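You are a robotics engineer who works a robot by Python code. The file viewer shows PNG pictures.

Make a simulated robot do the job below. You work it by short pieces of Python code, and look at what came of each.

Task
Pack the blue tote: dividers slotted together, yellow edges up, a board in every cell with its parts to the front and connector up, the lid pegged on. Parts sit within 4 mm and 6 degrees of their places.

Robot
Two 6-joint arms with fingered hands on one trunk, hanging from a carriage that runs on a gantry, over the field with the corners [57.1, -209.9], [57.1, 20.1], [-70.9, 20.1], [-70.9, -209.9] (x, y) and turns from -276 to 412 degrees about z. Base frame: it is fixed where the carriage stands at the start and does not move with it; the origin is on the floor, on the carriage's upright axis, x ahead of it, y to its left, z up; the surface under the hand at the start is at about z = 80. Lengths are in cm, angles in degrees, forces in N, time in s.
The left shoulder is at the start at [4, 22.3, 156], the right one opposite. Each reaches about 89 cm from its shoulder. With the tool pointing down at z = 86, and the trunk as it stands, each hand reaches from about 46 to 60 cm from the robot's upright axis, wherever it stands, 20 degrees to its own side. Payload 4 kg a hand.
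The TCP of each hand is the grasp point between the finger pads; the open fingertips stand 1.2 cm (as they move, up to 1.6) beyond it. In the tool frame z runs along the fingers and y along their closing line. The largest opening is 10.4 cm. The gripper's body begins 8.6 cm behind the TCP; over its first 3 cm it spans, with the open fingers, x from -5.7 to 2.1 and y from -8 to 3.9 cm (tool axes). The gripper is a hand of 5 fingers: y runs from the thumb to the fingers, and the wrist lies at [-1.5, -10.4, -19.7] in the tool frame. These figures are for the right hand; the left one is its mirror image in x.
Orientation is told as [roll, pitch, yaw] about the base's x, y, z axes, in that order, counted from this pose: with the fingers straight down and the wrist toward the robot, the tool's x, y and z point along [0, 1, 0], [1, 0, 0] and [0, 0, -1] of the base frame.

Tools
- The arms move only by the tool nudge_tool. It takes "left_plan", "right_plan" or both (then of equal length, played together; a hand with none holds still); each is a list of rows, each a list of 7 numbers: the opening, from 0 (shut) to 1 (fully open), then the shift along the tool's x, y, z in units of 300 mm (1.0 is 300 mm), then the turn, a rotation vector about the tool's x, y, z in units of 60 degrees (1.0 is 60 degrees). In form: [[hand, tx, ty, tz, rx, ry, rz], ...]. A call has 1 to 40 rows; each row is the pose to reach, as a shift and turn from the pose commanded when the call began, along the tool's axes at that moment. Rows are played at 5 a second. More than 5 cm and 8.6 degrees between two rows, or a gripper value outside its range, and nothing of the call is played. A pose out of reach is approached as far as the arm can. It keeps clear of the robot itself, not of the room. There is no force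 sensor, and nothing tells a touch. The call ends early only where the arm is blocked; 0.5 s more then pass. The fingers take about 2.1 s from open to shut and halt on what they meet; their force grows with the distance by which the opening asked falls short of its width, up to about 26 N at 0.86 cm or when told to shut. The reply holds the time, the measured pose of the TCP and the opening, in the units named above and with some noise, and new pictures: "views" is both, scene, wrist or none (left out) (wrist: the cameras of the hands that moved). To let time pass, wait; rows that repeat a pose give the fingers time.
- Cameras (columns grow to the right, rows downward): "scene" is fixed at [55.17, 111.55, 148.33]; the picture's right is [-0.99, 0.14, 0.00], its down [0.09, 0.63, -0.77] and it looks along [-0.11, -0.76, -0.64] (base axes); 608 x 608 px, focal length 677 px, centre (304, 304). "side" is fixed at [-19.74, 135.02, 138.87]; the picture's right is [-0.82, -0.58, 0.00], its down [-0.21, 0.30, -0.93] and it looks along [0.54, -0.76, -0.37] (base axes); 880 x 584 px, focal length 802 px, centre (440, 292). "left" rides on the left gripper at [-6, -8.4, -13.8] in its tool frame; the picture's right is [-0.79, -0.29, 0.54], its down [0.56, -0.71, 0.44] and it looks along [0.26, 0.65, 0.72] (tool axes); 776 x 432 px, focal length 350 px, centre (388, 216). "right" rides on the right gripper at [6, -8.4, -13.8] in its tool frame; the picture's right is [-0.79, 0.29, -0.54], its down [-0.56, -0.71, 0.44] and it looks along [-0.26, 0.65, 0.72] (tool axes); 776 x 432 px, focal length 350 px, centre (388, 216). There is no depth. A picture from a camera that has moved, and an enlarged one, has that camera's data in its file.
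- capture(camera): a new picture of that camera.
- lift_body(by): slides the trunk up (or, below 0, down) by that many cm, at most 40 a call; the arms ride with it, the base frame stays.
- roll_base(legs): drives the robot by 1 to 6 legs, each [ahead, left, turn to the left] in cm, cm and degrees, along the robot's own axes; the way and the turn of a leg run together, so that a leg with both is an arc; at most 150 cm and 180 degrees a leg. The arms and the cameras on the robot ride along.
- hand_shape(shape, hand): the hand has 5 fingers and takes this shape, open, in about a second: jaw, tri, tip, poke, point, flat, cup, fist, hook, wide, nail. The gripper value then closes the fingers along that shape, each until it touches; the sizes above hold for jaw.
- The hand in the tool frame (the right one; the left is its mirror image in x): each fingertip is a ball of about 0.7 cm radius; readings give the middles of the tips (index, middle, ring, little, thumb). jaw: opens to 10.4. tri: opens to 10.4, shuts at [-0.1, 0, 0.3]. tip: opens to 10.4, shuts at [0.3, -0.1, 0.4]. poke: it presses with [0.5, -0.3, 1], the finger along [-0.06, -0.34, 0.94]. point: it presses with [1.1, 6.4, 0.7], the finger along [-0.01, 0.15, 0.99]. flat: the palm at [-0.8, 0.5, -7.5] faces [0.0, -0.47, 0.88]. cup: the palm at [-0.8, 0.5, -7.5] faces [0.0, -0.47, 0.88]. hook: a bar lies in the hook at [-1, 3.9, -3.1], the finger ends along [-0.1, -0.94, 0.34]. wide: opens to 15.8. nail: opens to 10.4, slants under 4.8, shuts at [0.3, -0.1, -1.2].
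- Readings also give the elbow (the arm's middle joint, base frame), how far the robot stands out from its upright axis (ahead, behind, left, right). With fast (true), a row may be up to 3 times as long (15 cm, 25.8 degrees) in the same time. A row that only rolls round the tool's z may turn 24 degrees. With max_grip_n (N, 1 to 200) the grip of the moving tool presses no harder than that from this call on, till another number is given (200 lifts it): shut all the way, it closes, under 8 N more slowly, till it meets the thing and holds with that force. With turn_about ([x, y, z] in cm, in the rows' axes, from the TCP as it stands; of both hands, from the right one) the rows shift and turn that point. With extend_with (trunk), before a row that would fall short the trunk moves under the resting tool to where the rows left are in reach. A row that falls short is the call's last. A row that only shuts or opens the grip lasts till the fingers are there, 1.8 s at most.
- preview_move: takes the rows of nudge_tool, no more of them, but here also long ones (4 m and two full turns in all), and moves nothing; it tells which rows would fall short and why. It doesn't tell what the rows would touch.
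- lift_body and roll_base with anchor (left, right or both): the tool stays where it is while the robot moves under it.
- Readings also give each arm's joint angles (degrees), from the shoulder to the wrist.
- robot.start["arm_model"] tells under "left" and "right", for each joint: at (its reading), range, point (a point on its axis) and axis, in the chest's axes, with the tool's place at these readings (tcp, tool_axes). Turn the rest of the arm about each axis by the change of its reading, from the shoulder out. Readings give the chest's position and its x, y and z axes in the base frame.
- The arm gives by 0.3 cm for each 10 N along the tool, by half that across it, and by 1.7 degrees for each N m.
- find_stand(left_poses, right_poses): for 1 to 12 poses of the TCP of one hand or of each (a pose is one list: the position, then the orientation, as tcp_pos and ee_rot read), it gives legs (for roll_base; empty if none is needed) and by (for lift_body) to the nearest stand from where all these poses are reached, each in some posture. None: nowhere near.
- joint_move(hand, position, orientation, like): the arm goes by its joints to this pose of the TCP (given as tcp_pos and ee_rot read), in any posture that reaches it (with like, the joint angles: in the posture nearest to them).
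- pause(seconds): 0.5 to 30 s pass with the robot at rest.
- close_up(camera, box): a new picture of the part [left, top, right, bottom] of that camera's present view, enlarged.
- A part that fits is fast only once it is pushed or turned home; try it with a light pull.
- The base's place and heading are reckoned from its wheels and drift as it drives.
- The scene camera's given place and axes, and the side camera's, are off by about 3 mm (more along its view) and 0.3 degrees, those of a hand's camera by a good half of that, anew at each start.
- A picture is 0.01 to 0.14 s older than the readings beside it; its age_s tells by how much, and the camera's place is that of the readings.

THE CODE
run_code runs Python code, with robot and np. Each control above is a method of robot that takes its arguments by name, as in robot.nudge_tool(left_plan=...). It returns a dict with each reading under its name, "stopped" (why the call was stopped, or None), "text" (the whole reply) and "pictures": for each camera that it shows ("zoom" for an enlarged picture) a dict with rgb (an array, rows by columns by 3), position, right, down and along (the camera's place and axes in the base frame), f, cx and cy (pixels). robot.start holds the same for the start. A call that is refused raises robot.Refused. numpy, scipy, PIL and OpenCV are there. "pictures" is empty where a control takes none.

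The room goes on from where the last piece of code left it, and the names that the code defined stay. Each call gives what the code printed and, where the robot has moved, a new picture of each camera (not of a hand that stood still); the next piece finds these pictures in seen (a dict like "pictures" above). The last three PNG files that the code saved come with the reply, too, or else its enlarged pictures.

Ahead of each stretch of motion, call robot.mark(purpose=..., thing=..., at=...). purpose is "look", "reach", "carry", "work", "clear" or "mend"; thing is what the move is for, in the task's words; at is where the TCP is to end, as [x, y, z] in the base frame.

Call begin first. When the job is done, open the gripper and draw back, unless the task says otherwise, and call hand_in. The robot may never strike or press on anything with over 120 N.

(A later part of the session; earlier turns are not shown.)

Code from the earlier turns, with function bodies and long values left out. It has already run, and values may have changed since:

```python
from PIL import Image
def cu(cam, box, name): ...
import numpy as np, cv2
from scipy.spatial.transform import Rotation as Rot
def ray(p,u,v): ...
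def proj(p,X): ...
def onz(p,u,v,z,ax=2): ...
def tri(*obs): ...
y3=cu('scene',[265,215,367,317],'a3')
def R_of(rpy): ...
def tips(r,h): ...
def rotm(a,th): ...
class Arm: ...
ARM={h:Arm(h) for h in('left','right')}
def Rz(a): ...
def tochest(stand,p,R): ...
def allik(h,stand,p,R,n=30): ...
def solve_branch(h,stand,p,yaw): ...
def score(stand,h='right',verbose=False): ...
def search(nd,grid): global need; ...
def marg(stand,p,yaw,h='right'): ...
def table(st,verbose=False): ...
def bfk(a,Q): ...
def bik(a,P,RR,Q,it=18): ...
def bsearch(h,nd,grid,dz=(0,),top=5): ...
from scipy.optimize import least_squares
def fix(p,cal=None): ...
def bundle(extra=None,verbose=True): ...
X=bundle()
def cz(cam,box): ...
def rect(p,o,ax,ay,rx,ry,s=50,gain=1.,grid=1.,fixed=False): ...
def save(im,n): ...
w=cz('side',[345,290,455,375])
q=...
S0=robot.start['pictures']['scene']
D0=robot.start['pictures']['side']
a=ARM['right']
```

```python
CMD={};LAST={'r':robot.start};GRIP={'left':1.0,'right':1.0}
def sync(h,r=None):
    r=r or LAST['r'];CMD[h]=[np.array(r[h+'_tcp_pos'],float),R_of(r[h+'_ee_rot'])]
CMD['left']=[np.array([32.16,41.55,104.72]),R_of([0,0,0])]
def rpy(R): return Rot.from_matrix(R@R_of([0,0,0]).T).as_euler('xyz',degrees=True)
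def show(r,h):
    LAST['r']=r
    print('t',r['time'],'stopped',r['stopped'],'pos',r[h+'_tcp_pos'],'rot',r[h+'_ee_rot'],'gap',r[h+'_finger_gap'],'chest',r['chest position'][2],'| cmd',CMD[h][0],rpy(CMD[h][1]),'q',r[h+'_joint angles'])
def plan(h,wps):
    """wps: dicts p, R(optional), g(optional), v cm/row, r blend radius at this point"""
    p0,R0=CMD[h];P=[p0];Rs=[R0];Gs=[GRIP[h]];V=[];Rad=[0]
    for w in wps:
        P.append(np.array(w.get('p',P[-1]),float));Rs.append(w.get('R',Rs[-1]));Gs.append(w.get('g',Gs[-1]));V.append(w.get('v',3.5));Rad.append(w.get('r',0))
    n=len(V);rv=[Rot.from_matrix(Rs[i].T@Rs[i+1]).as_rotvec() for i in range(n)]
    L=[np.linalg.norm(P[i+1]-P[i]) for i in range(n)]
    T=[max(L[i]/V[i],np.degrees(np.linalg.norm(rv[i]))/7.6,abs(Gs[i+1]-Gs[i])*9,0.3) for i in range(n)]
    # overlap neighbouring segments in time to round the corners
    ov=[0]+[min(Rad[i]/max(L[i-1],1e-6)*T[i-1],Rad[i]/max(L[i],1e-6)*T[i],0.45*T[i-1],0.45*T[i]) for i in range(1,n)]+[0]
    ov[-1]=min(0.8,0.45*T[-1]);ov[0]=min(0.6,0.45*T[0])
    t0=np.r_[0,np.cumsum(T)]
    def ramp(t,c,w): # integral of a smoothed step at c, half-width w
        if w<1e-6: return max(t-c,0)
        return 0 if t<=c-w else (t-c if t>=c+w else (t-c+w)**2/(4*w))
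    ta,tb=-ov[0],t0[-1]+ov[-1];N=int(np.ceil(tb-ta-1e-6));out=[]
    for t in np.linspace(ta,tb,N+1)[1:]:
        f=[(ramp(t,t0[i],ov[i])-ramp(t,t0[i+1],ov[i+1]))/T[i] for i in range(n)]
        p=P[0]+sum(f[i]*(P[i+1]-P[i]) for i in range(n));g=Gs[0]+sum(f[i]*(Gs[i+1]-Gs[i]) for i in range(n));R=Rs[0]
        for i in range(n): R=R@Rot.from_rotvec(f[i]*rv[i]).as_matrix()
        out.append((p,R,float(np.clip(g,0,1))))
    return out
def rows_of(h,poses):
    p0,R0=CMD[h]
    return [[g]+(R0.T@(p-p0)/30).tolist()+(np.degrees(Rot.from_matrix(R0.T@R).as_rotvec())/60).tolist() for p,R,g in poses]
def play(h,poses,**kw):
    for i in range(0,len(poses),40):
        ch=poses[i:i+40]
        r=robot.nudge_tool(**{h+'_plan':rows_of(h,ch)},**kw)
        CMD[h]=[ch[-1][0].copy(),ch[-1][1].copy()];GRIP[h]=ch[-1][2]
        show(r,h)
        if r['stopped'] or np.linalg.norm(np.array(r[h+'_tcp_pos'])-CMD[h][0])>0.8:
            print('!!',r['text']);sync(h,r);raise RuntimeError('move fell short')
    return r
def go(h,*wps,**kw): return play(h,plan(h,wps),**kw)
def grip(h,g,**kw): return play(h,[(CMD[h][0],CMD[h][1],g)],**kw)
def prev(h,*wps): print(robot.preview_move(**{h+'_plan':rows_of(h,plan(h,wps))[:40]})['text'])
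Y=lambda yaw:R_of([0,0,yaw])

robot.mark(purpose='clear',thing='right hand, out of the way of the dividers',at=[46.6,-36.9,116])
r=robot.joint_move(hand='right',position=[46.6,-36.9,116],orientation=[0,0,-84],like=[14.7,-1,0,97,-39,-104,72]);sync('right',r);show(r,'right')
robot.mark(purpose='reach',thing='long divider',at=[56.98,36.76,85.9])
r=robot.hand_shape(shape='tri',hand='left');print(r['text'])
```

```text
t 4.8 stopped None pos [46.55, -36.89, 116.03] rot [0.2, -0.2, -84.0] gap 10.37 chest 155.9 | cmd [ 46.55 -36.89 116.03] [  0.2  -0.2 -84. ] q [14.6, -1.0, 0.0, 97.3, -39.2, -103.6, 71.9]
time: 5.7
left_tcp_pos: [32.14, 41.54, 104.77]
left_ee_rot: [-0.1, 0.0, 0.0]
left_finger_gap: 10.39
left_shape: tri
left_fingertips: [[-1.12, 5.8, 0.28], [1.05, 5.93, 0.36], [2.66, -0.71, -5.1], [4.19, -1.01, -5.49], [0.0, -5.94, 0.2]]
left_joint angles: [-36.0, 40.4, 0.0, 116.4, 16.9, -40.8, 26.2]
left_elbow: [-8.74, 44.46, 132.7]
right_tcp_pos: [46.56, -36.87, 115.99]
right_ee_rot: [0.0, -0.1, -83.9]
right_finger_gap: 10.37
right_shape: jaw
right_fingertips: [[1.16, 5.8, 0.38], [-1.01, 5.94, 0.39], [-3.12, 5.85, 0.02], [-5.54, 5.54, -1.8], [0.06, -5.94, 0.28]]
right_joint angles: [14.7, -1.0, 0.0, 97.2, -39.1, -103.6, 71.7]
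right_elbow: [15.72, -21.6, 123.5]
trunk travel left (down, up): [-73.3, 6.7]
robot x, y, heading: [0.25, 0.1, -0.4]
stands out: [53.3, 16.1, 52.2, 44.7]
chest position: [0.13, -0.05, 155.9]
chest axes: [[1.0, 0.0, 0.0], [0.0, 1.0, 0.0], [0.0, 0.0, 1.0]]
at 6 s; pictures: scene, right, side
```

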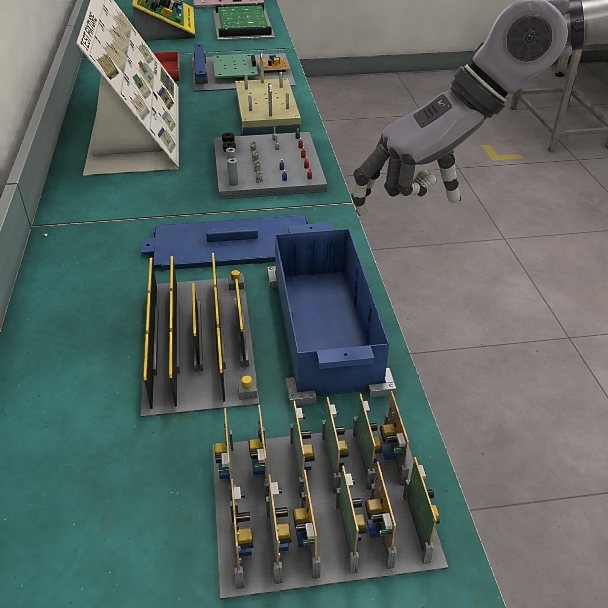

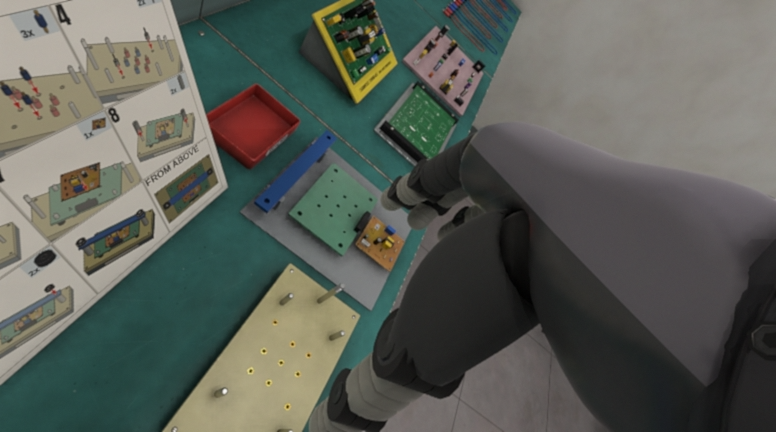

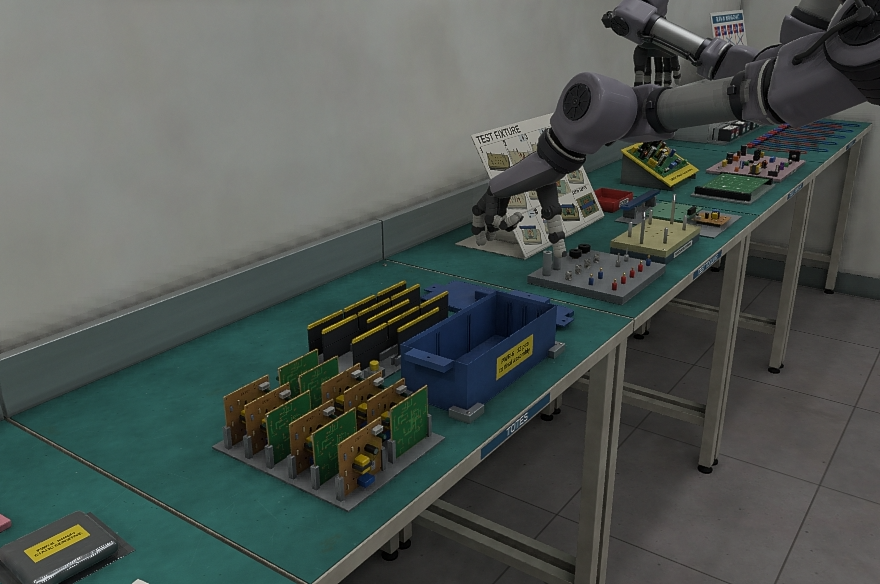

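```python
h='left'
go(h,dict(p=[56.98,36.76,104.5],R=Y(0),g=0.15))
r=robot.lift_body(by=-15);CMD['left'][0][2]-=15;CMD['right'][0][2]-=15;show(r,h);print(r['left_fingertips'],r['right_tcp_pos'])
c=robot.capture(camera='left');print(c.keys(),c['text'])
w1=cz('scene',[170,230,290,350]);save(w1['rgb'],'a1')
w2=cz('side',[330,230,477,328]);save(w2['rgb'],'a2')
```

```text
t 8.2 stopped None pos [56.9, 36.93, 104.44] rot [-0.1, 0.1, 0.0] gap 1.85 chest 155.9 | cmd [ 56.98  36.76 104.5 ] [0. 0. 0.] q [15.2, 13.3, 0.0, 79.8, 14.5, -58.4, -2.7]
t 10.6 stopped None pos [56.89, 36.89, 89.36] rot [-0.1, 0.0, 0.0] gap 1.61 chest 141.0 | cmd [56.98 36.76 89.5 ] [0. 0. 0.] q [15.2, 13.3, 0.0, 79.9, 14.5, -58.3, -2.7]
[[-0.73, 1.51, 0.38], [1.08, 1.57, 0.42], [2.58, -0.72, -5.53], [4.23, -1.06, -6.22], [0.08, -1.62, 0.27]] [46.71, -36.87, 101.22]
dict_keys(['stopped', 'text', 'taken', 'pictures']) taken
at 11 s; pictures: scene, right, left, side, a1.png, a2.png
```

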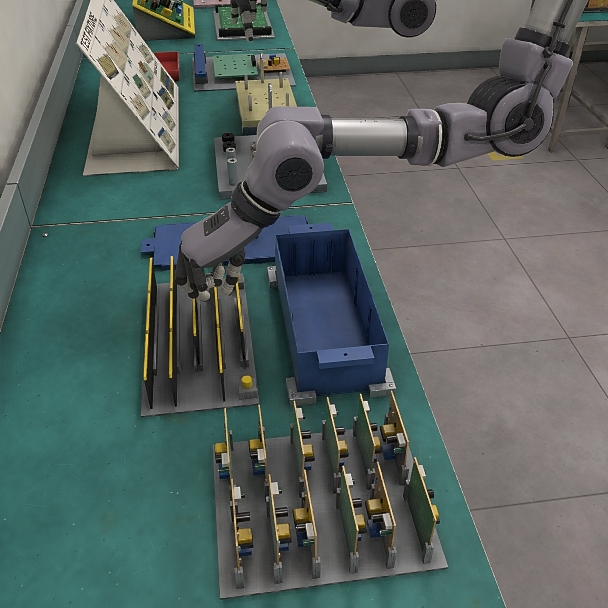

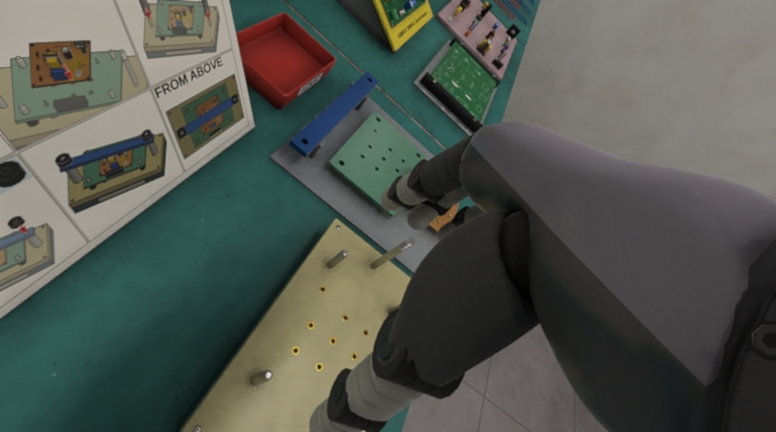

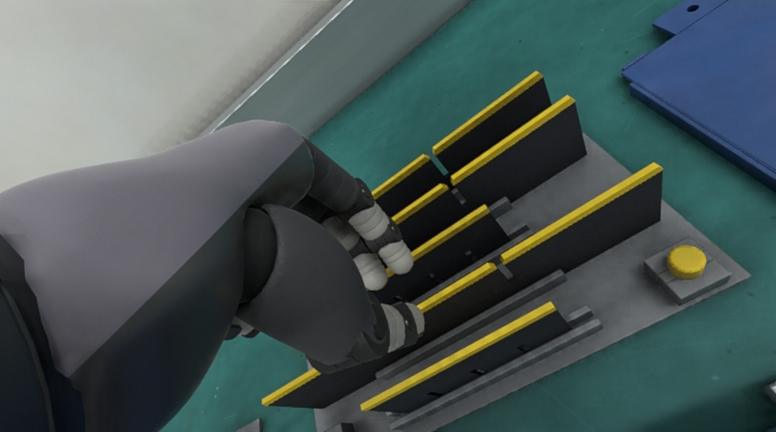

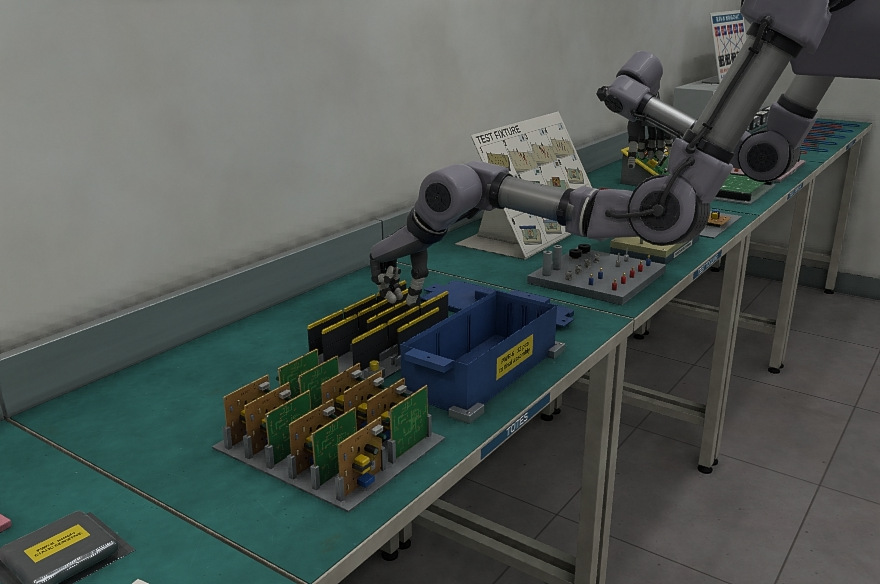

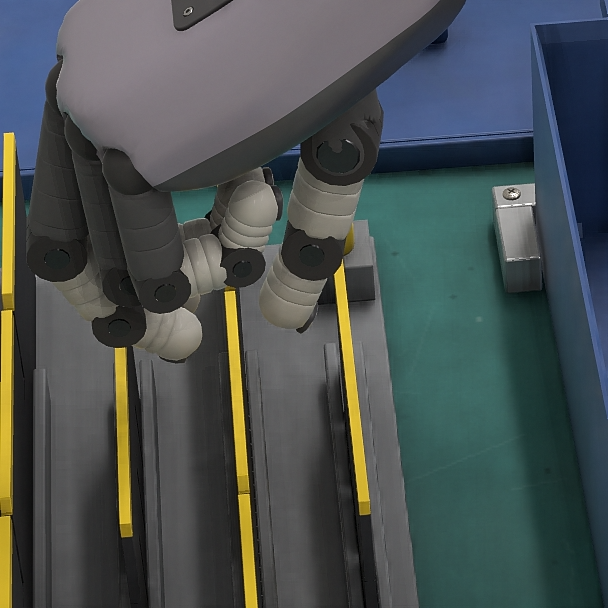

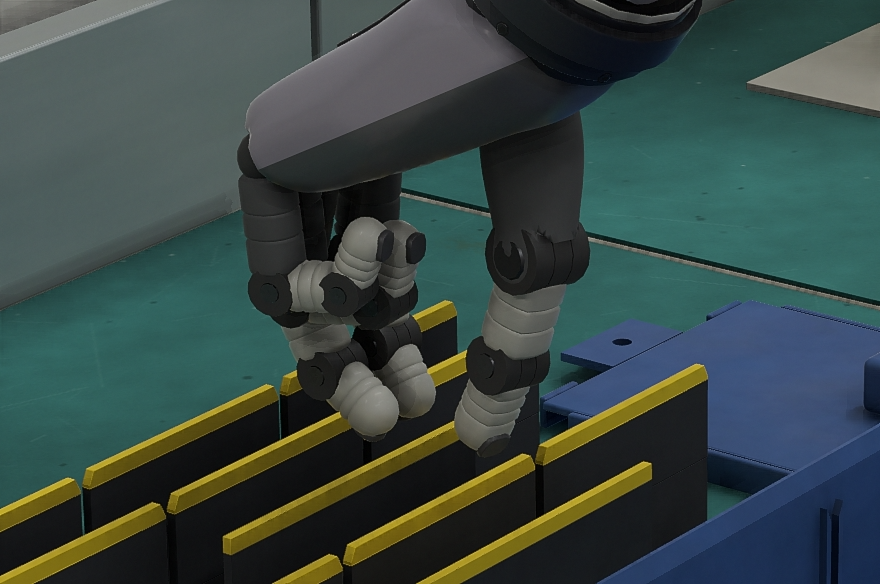

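```python
f1,f2=fix(w1),fix(w2);P0=np.array([56.9,36.9,89.38])
for n,a_,b_ in (('mid tip',(176,335),(372,408)),('mid DIP',(119,329),(312,375)),('th tip',(285,305),(480,428)),('th IP',(311,254),(484,366)),('th MCP',(336,155),(512,260)),('little PIP',(167,295),(266,295))):
    x,e=tri((f1,*a_),(f2,*b_));print(n,x-P0,e)
print('PIP',onz(f1,57,260,38.9,1)-P0)
print(proj(f1,tips(r,'left')),proj(f2,tips(r,'left')))
save(rect(w1,[0,38.0,0],[1,0,0],[0,0,1],(65,51),(97,86),s=55,gain=1.2),'a1')
w3=cz('left',[500,60,776,300]);save(w3['rgb'],'a2')
for n in ('peg_l','L1l','L2l','L3l','S1l','S2l','S1h','L1h'): print(n,proj(fix(w3),X[n]))
```

```text
mid tip [ 1.55  1.03 -0.16] [0.0, 0.0]
mid DIP [3.02 1.8  0.79] [0.04, 0.04]
th tip [-1.46 -0.06 -0.38] [0.05, 0.05]
th IP [-2.27  0.75  1.94] [0.07, 0.07]
th MCP [-3.16  0.64  5.15] [0.01, 0.01]
little PIP [1.51 5.44 4.65] [0.07, 0.07]
PIP [4.37 2.   3.5 ]
[[176.47 301.26]
 [176.57 343.75]
 [246.63 196.25]
 [261.07 212.33]
 [290.88 306.62]] [[412.36 397.2 ]
 [371.   417.67]
 [397.56 249.72]
 [368.89 245.31]
 [482.91 426.32]]
peg_l [613.79 358.15]
L1l [558.12 190.35]
L2l [402.15  67.83]
L3l [345.25  23.8 ]
S1l [371.6  439.39]
S2l [251.53 264.28]
S1h [ 29.78 624.  ]
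L1h [-149.89  615.27]
at 11 s; pictures: a1.png, a2.png
```

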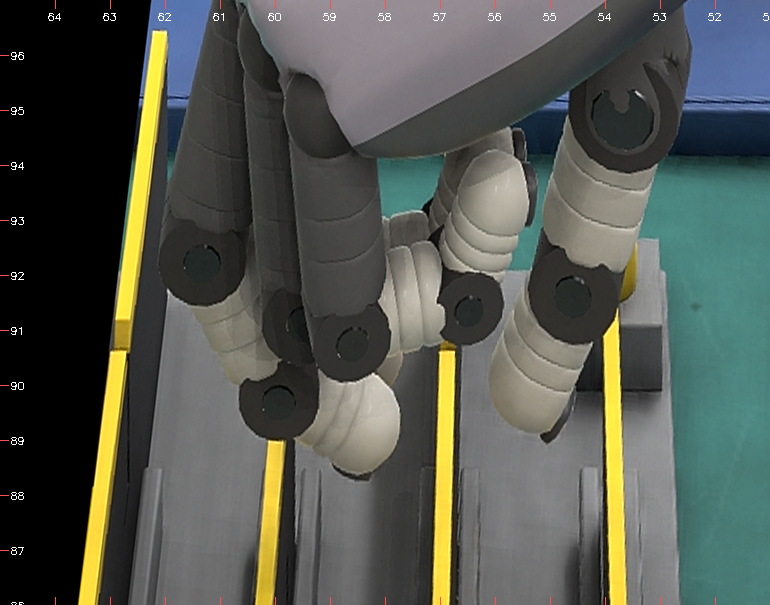

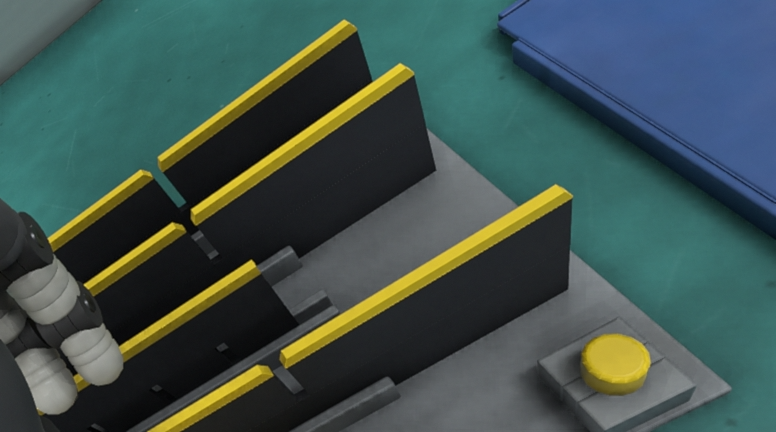

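```python
def resync(h,k=0.7,r=None):
    r=r or LAST['r'];p,R=CMD[h]
    CMD[h]=[p+k*(np.array(r[h+'_tcp_pos'])-p),R@Rot.from_rotvec(0.5*k*Rot.from_matrix(R.T@R_of(r[h+'_ee_rot'])).as_rotvec()).as_matrix()]
resync(h,1)
go(h,dict(p=[57.0,36.72,86.33],R=Y(0),g=0.11,v=1.5))
r=grip(h,0.0);print(r['left_fingertips'])
w1=cz('scene',[170,245,280,355]);save(w1['rgb'],'a1')
w2=cz('side',[330,250,477,348]);save(w2['rgb'],'a2')
```

```text
t 11.9 stopped None pos [56.98, 36.66, 86.38] rot [-0.1, 0.0, 0.0] gap 1.26 chest 141.0 | cmd [57.   36.72 86.33] [0. 0. 0.] q [15.8, 12.1, 0.0, 73.8, 14.2, -53.0, -4.2]
t 13.4 stopped None pos [57.0, 36.64, 86.37] rot [-0.1, -0.1, 0.0] gap 0.0 chest 141.0 | cmd [57.   36.72 86.33] [0. 0. 0.] q [15.8, 12.0, 0.0, 73.8, 14.2, -52.9, -4.3]
[[-0.6, 0.43, 0.51], [0.98, 0.64, 0.38], [2.63, -0.65, -6.11], [4.24, -0.99, -6.63], [0.07, -0.67, 0.33]]
at 13 s; pictures: scene, left, side, a1.png, a2.png
```

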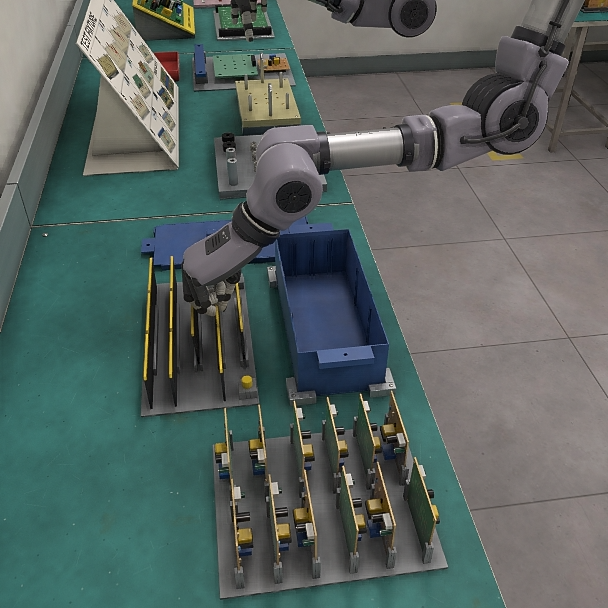

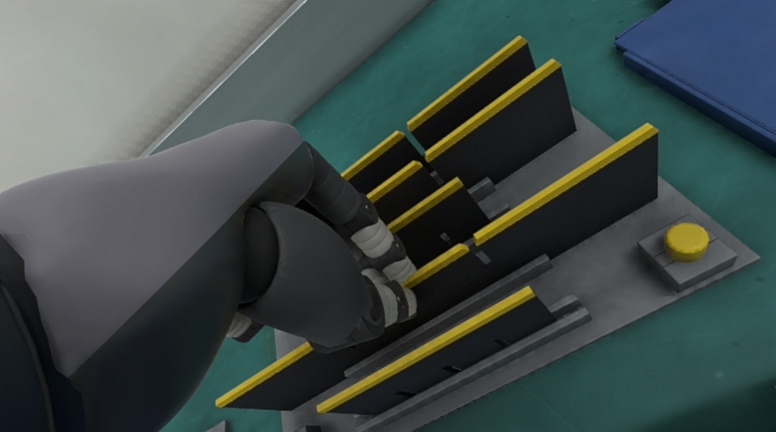

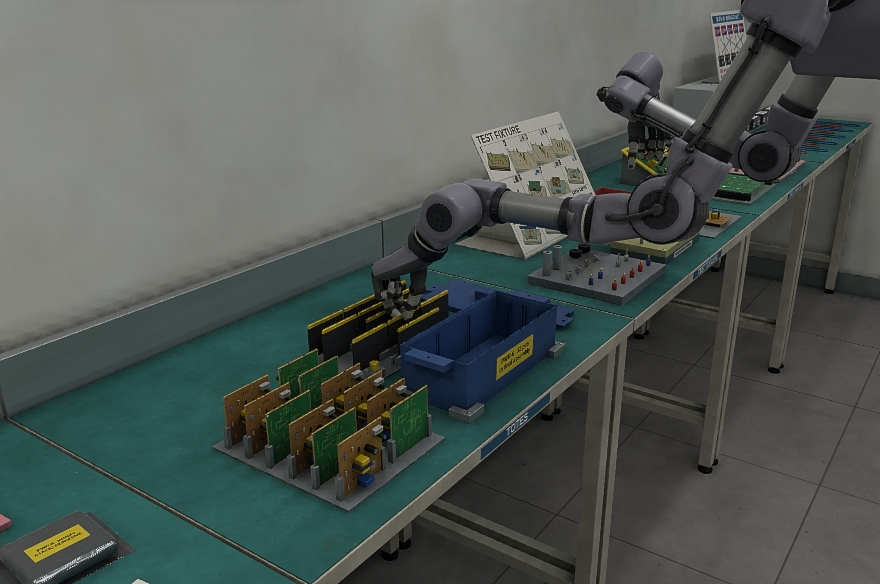

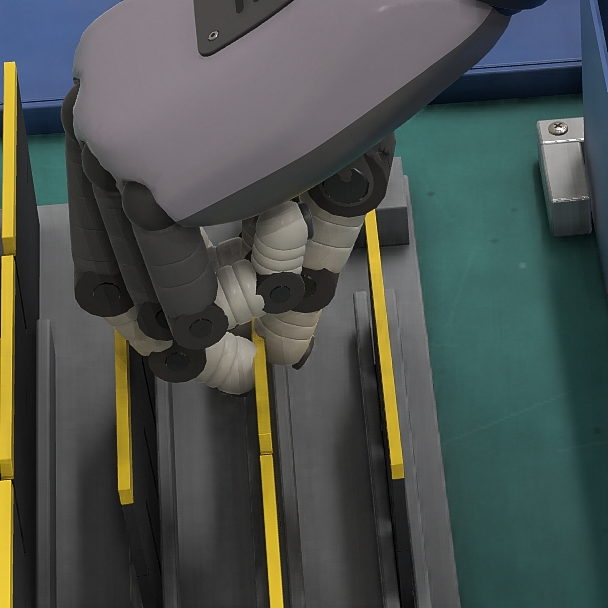

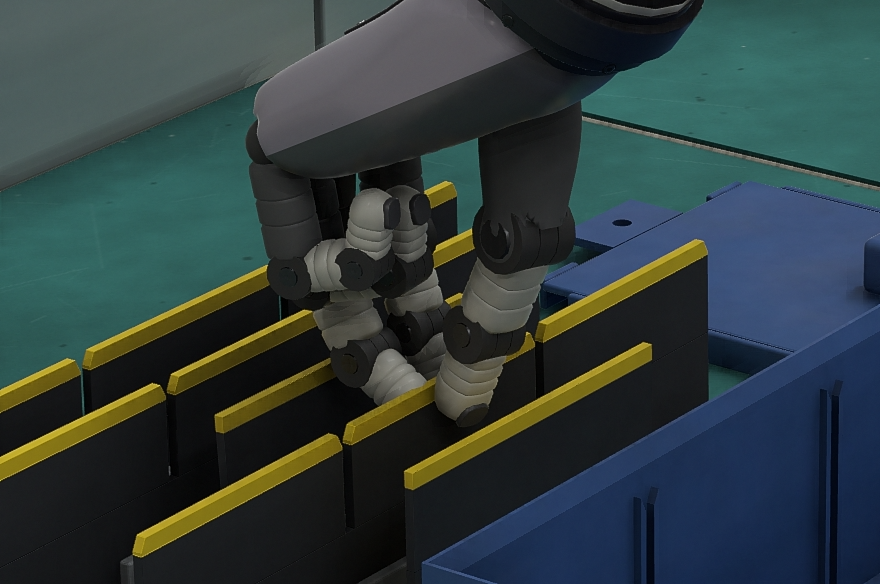

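```python
robot.mark(purpose='carry',thing='long divider',at=[38.3,36.65,86.4])
p=CMD[h][0]
r=go(h,dict(p=p+[0,0,2],v=1.0,r=0.8),dict(p=p+[0,0,9.3],v=2.5));print(r['left_fingertips'])
w1=cz('scene',[150,200,310,360]);save(w1['rgb'],'a1')
w2=cz('side',[320,220,500,340]);save(w2['rgb'],'a2')
```

```text
t 15.2 stopped None pos [57.03, 36.59, 95.55] rot [-0.1, 0.0, 0.0] gap 0.0 chest 141.0 | cmd [57.   36.72 95.63] [0. 0. 0.] q [15.9, 14.8, 0.0, 89.8, 14.7, -68.6, 0.0]
[[-0.6, 0.43, 0.51], [0.98, 0.64, 0.38], [2.68, -0.42, -6.58], [4.28, -0.74, -7.14], [0.07, -0.67, 0.33]]
at 15 s; pictures: scene, left, side, a1.png, a2.png
```

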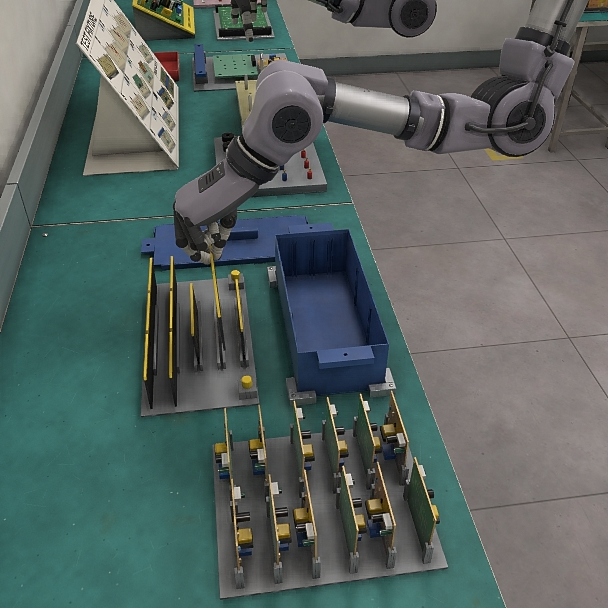

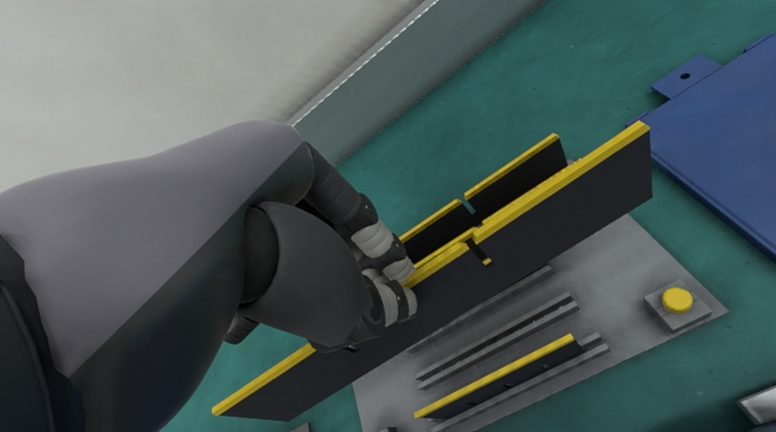

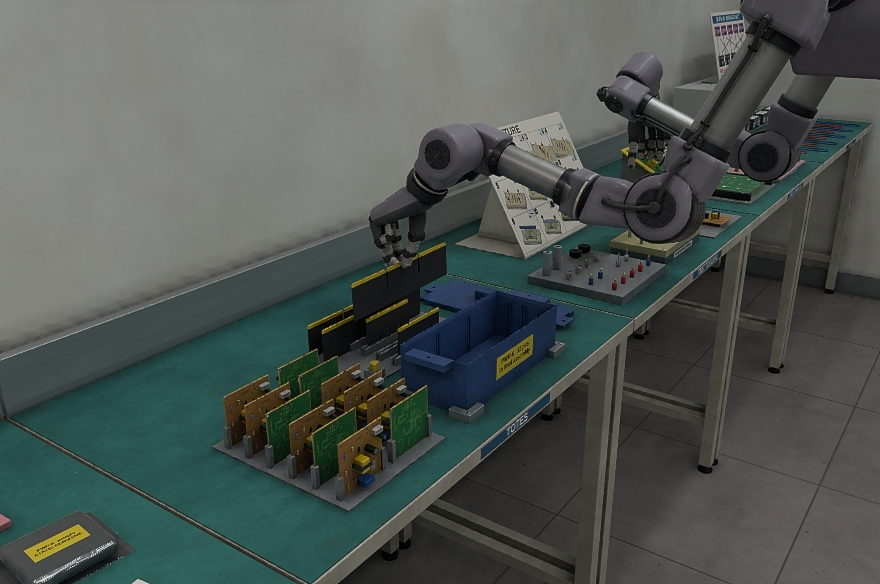

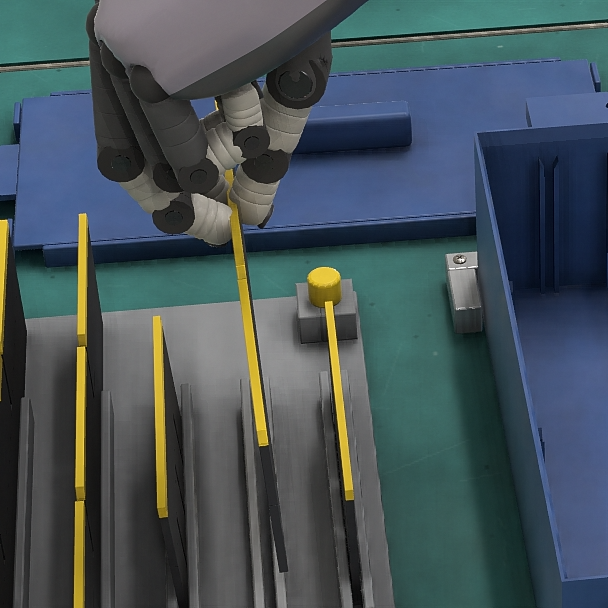

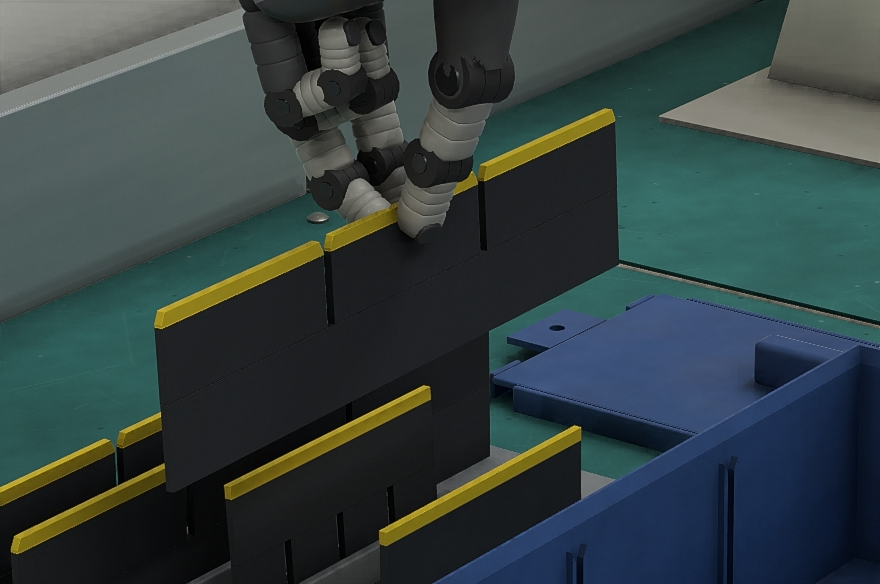

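```python
def box_edges(t,L,H,cut=0.5,hide=None,band=None,step=0.4):
    E=[] # (points, tangent, normal A, normal B); silhouette when just one face is seen
    ex,ey,ez=np.eye(3)
    ys=np.arange(-L/2+cut,L/2-cut+1e-6,step);zs=np.arange(-H+cut,-cut,step*0.6)
    yt=np.array([y for y in ys if not(hide and any(a<y<b for a,b in hide))])
    for s in(-1,1):
        E.append((np.c_[np.full(len(yt),s*t/2),yt,np.zeros(len(yt))],ey,s*ex,ez))
        E.append((np.c_[np.full(len(ys),s*t/2),ys,np.full(len(ys),-H)],ey,s*ex,-ez))
        if band: E.append((np.c_[np.full(len(yt),s*t/2),yt,np.full(len(yt),-band)],ey,s*ex,None))
        for u in(-1,1):
            E.append((np.c_[np.full(len(zs),s*t/2),np.full(len(zs),u*L/2),zs],ez,s*ex,u*ey))
    for u in(-1,1):
        xs=np.linspace(-t/4,t/4,3)
        E.append((np.c_[xs,np.full(3,u*L/2),np.full(3,-H)],ex,u*ey,-ez))
    return E
def vis_pts(E,p,R,c,allE=False):
    Ps=[];Ts=[];cl=R.T@(c-p)
    for pts,tg,na,nb in E:
        va=(cl-pts)@na>0
        m=va if nb is None else ((va|((cl-pts)@nb>0)) if allE else (va^((cl-pts)@nb>0)))
        Ps.append(pts[m]);Ts.append(np.tile(tg,(m.sum(),1)))
    return np.vstack(Ps),np.vstack(Ts)
def prep(v):
    if 'g' not in v: v['g']=cv2.GaussianBlur(np.sqrt(v['rgb'].astype(np.float32)+4)*16,(0,0),0.9)
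    return v['g']
def efit(E,views,p,R,ranges=(0.3,0.2,0.12,0.08,0.06,0.05),prior=(1,1,1,5,5,5),wts=None,thr=1.5,verbose=True):
    p=np.array(p,float);p00,R00=p.copy(),R.copy();F=[fix(v) for v in views];wts=wts or [1]*len(views)
    for rg in ranges:
        D=[]
        for v,f,wt in zip(views,F,wts):
            pl,tl=vis_pts(E,p,R,f['position']);W=p+pl@R.T;uv=proj(f,W);t2=proj(f,W+0.1*tl@R.T)-uv
            n=np.c_[-t2[:,1],t2[:,0]]/np.linalg.norm(t2,axis=1)[:,None];tt=np.c_[n[:,1],-n[:,0]]
            sc=f['f']/np.linalg.norm(p-f['position']);k=max(rg*sc,2.5);s=np.arange(-k-1,k+1.01,0.5)
            Hh,Ww=v['rgb'].shape[:2];ok=(uv[:,0]>k)&(uv[:,0]<Ww-k)&(uv[:,1]>k)&(uv[:,1]<Hh-k)
            if not ok.any(): continue
            pr=0
            for o in(-2,0,2):
                S=(uv[:,None]+s[None,:,None]*n[:,None]+o*tt[:,None]-0.5).astype(np.float32)
                pr=pr+cv2.remap(prep(v),S[...,0],S[...,1],cv2.INTER_LINEAR)/3
            g=np.linalg.norm(pr[:,2:]-pr[:,:-2],axis=2);ss=s[1:-1]
            pk=np.zeros_like(g);pk[:,1:-1]=g[:,1:-1]*((g[:,1:-1]>=g[:,2:])&(g[:,1:-1]>=g[:,:-2]))
            j=np.argmax(np.sqrt(pk)*np.exp(-0.5*(ss/(0.8*k))**2),1).clip(1,len(ss)-2);i=np.arange(len(j))
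            a,b,c=g[i,j-1],g[i,j],g[i,j+1];d=ss[j]+0.25*np.clip((a-c)/np.minimum(a-2*b+c,-1e-6),-1,1)
            ok&=pk[i,j]>thr
            D.append((f,pl[ok],n[ok],(uv+d[:,None]*n)[ok],sc,wt*np.minimum(1,np.sqrt(b[ok]/8))))
        def res(x,raw=False):
            RR=Rot.from_rotvec(np.radians(x[3:])).as_matrix()@R;pp=p+x[:3]
            o=[((np.atleast_2d(proj(f,pp+pl@RR.T))-m)*n).sum(1)/sc*(1 if raw else w/0.03) for f,pl,n,m,sc,w in D if len(pl)]
            if raw: return o
            return np.concatenate(o+[np.r_[pp-p00,np.degrees(Rot.from_matrix(RR@R00.T).as_rotvec())]/prior])
        x=least_squares(res,np.zeros(6),loss='cauchy',f_scale=max(1,rg/0.06)).x;raw=res(x,True)
        p=p+x[:3];R=Rot.from_rotvec(np.radians(x[3:])).as_matrix()@R
    if verbose: print('fit',p,'rpy',Rot.from_matrix(R).as_euler('xyz',degrees=True),[(len(o),round(float(np.median(np.abs(o))),3)) for o in raw])
    return p,R
def overlay(E,v,p,R,gain=1.5):
    f=fix(v);im=np.clip(v['rgb']*gain,0,255).astype(np.uint8).copy();pl,_=vis_pts(E,p,R,f['position'])
    for u in np.atleast_2d(proj(f,p+pl@R.T)):
        if abs(u).max()<5000: cv2.circle(im,(int((u[0]-.5)*16),int((u[1]-.5)*16)),20,(255,0,0),-1,cv2.LINE_AA,4)
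    return im
def mosaic(ims,hh=520):
    return np.hstack([cv2.resize(i,(int(i.shape[1]*hh/i.shape[0]),hh),interpolation=cv2.INTER_AREA) for i in ims])
BASE={'scene':S0,'side':D0}
def view(cam,P,pad=0.8):
    if cam in BASE: b=BASE[cam]
    else: b=robot.capture(camera=cam)['pictures'][cam];b['cam']=cam
    uv=np.atleast_2d(proj(fix(b),np.array(P)));m=pad*b['f']/np.linalg.norm(np.mean(np.atleast_2d(P),0)-b['position'])
    Hh,Ww=b['rgb'].shape[:2];lo=np.maximum(uv.min(0)-m,0);hi=np.minimum(uv.max(0)+m,[Ww,Hh])
    c=(lo+hi)/2;hs=np.maximum((hi-lo)/2,np.array([Ww,Hh])/12);c=np.clip(c,hs,np.array([Ww,Hh])-hs)
    return cz(cam,np.round(np.r_[c-hs,c+hs]))
def corners(p,R,L,H,ys=(-.5,.5)): return np.array([p+R@[0,y*L,z] for y in ys for z in(0,-H)])
LL,LH,LT=26.2,6.05,0.3
EL=box_edges(LT,LL,LH,hide=[(-5.2,5.2)],band=0.45)
def pfit(obs,p,R):
    def res(x):
        RR=Rot.from_rotvec(np.radians(x[3:])).as_matrix()@R
        return np.r_[np.concatenate([proj(fix(v),p+x[:3]+RR@np.array(l,float))-[u,w] for v,l,u,w in obs]),x*0.05]
    s=least_squares(res,np.zeros(6));R2=Rot.from_rotvec(np.radians(s.x[3:])).as_matrix()@R
    print('pfit',p+s.x[:3],Rot.from_matrix(R2).as_euler('xyz',degrees=True),np.round(s.fun[:-6],1));return p+s.x[:3],R2
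pD,RD=pfit([(w1,[0,12.93,0],262,432),(w1,[0,13.05,-LH],283,571),(w2,[0,12.93,0],160,311),(w2,[0,-12.93,0],609,109),(w2,[-.15,-13.1,-LH],619,263)],np.array([57,36.7,95.6]),np.eye(3))
def measure(E,p,R,L,H,hand,name='a1',**kw):
    V=[view('scene',corners(p,R,L,H)),view('side',corners(p,R,L,H)),view(hand,corners(p,R,L,H))]
    p,R=efit(E,V,p,R,wts=[1,1,0.6],**kw)
    for v,n in zip(V,('a1','a2','a3')): save(overlay(E,v,p,R),n)
    return p,R,V
pD,RD,V=measure(EL,pD,RD,LL,LH,'left')
```

```text
pfit [57.06 36.77 95.74] [0.71 2.23 2.21] [-0.5 -1.1  0.2  2.   0.7 -0.2  0.1 -1.7 -0.   1.3]
fit [57.02 36.73 95.72] rpy [0.73 1.66 2.09] [(147, 0.009), (187, 0.014), (184, 0.032)]
at 15 s; pictures: a1.png, a2.png, a3.png
```

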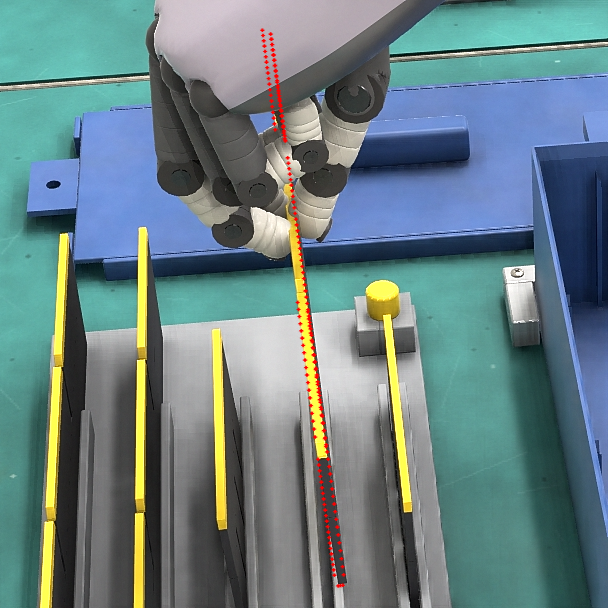

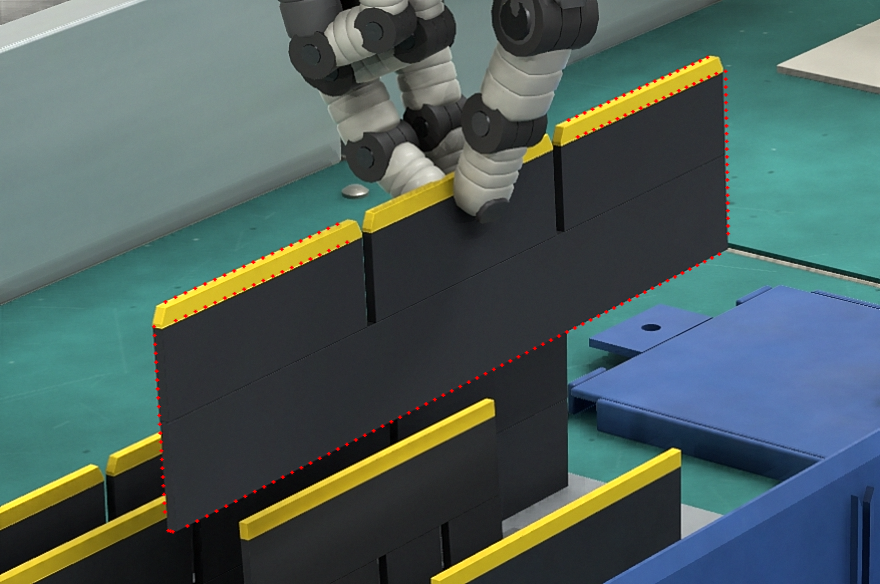

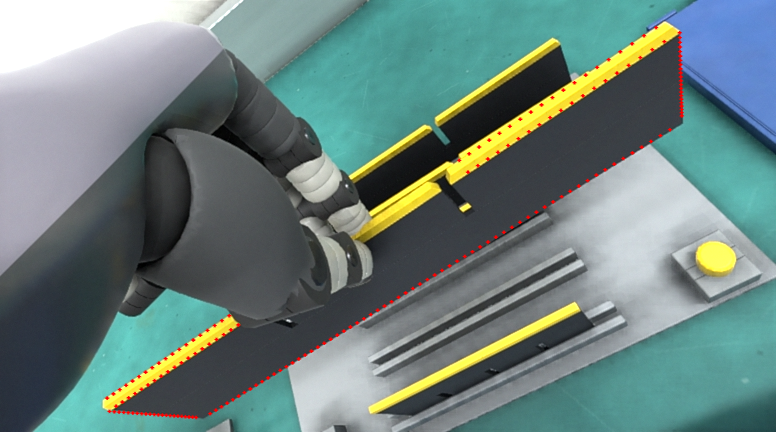

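```python
def tcp_for(h,pO,RO,pT,RT):
    dR=RT@RO.T;p,R=CMD[h];return dict(p=np.array(pT)+dR@(p-pO),R=dR@R)
TC=np.array([41.165,36.72,0]);TY=Rz(-0.06)
def T(dx,dy,z): return TC+TY@[dx,dy,z]
pT=T(-2.885,0,95.15)
go(h,dict(tcp_for(h,pD,RD,pT,TY),v=3.5))
pD,RD,V=measure(EL,pT,TY,LL,LH,'left');print(pT)
```

```text
t 17.0 stopped None pos [38.28, 36.58, 95.02] rot [-0.8, -1.6, -2.1] gap 0.0 chest 141.0 | cmd [38.26 36.71 95.06] [-0.67 -1.68 -2.13] q [-22.7, 31.8, 0.0, 123.1, 19.3, -58.6, 17.2]
fit [38.28 36.97 95.21] rpy [-1.38  1.05  0.18] [(129, 0.035), (143, 0.013), (118, 0.038)]
[38.28 36.72 95.15]
at 17 s; pictures: scene, left, side, a1.png, a2.png, a3.png
```

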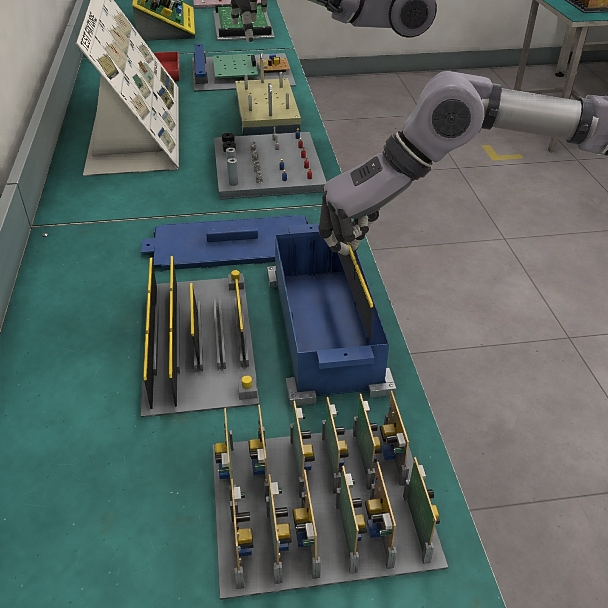

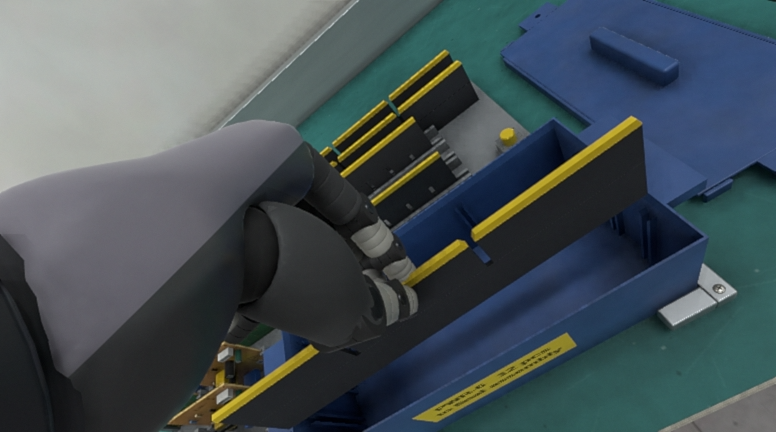

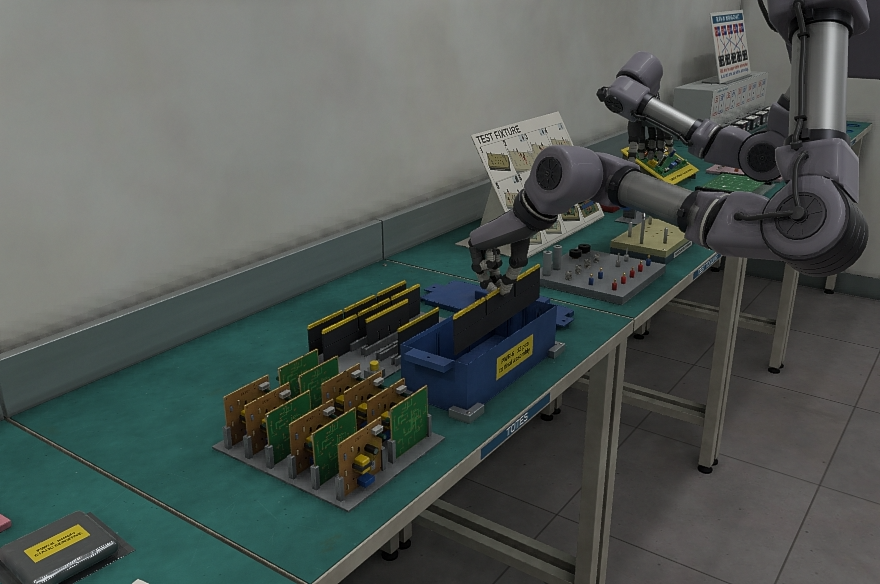

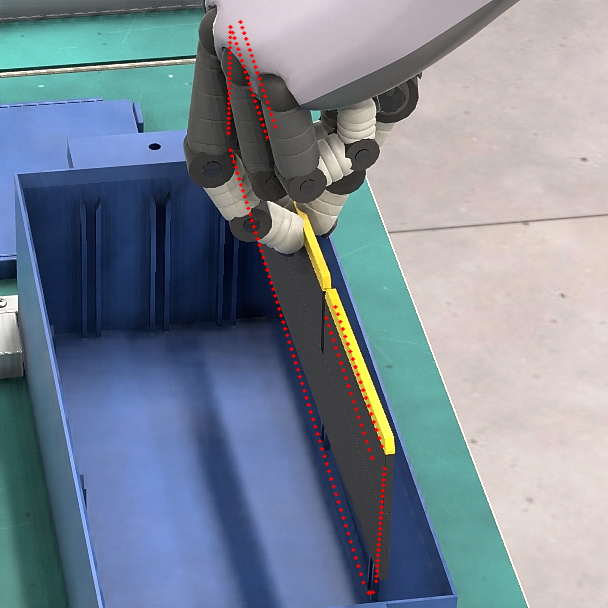

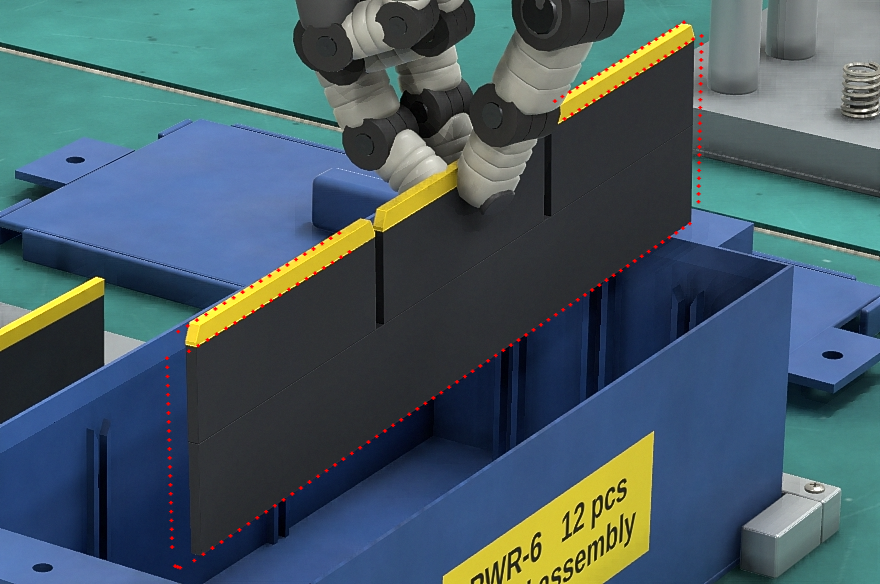

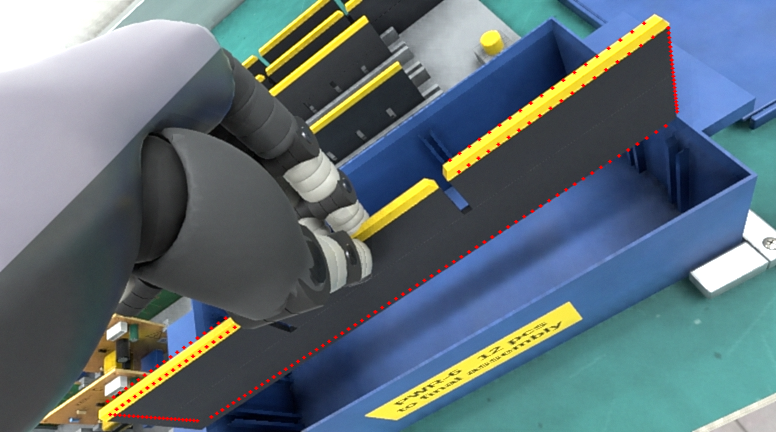

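```python
pD,RD=pfit([(V[0],[0,12.93,0],389,438),(V[1],[0,12.93,0],192,323),(V[1],[0,-12.93,0],688,23),(V[1],[-.15,-13.1,-LH],691,222),(V[1],[0,13.05,-LH],196,556)],pT,TY)
pD,RD=efit(EL,V,pD,RD,wts=[1,1,.6],ranges=(.12,.08,.06,.05))
for v,n in zip(V,('a1','a2','a3')): save(overlay(EL,v,pD,RD),n)
print(LAST['r']['left_fingertips'])
```

```text
pfit [38.29 36.72 95.28] [-0.05  1.87  1.69] [-0.1  1.   0.8  0.2 -0.7 -0.2  0.6  0.3 -0.4 -1. ]
fit [38.24 36.71 95.28] rpy [-0.1   1.73  1.64] [(169, 0.018), (185, 0.026), (163, 0.037)]
[[-0.57, 0.53, 0.46], [0.98, 0.64, 0.38], [2.68, -0.42, -6.58], [4.28, -0.74, -7.14], [0.01, -0.59, 0.29]]
at 17 s; pictures: a1.png, a2.png, a3.png
```

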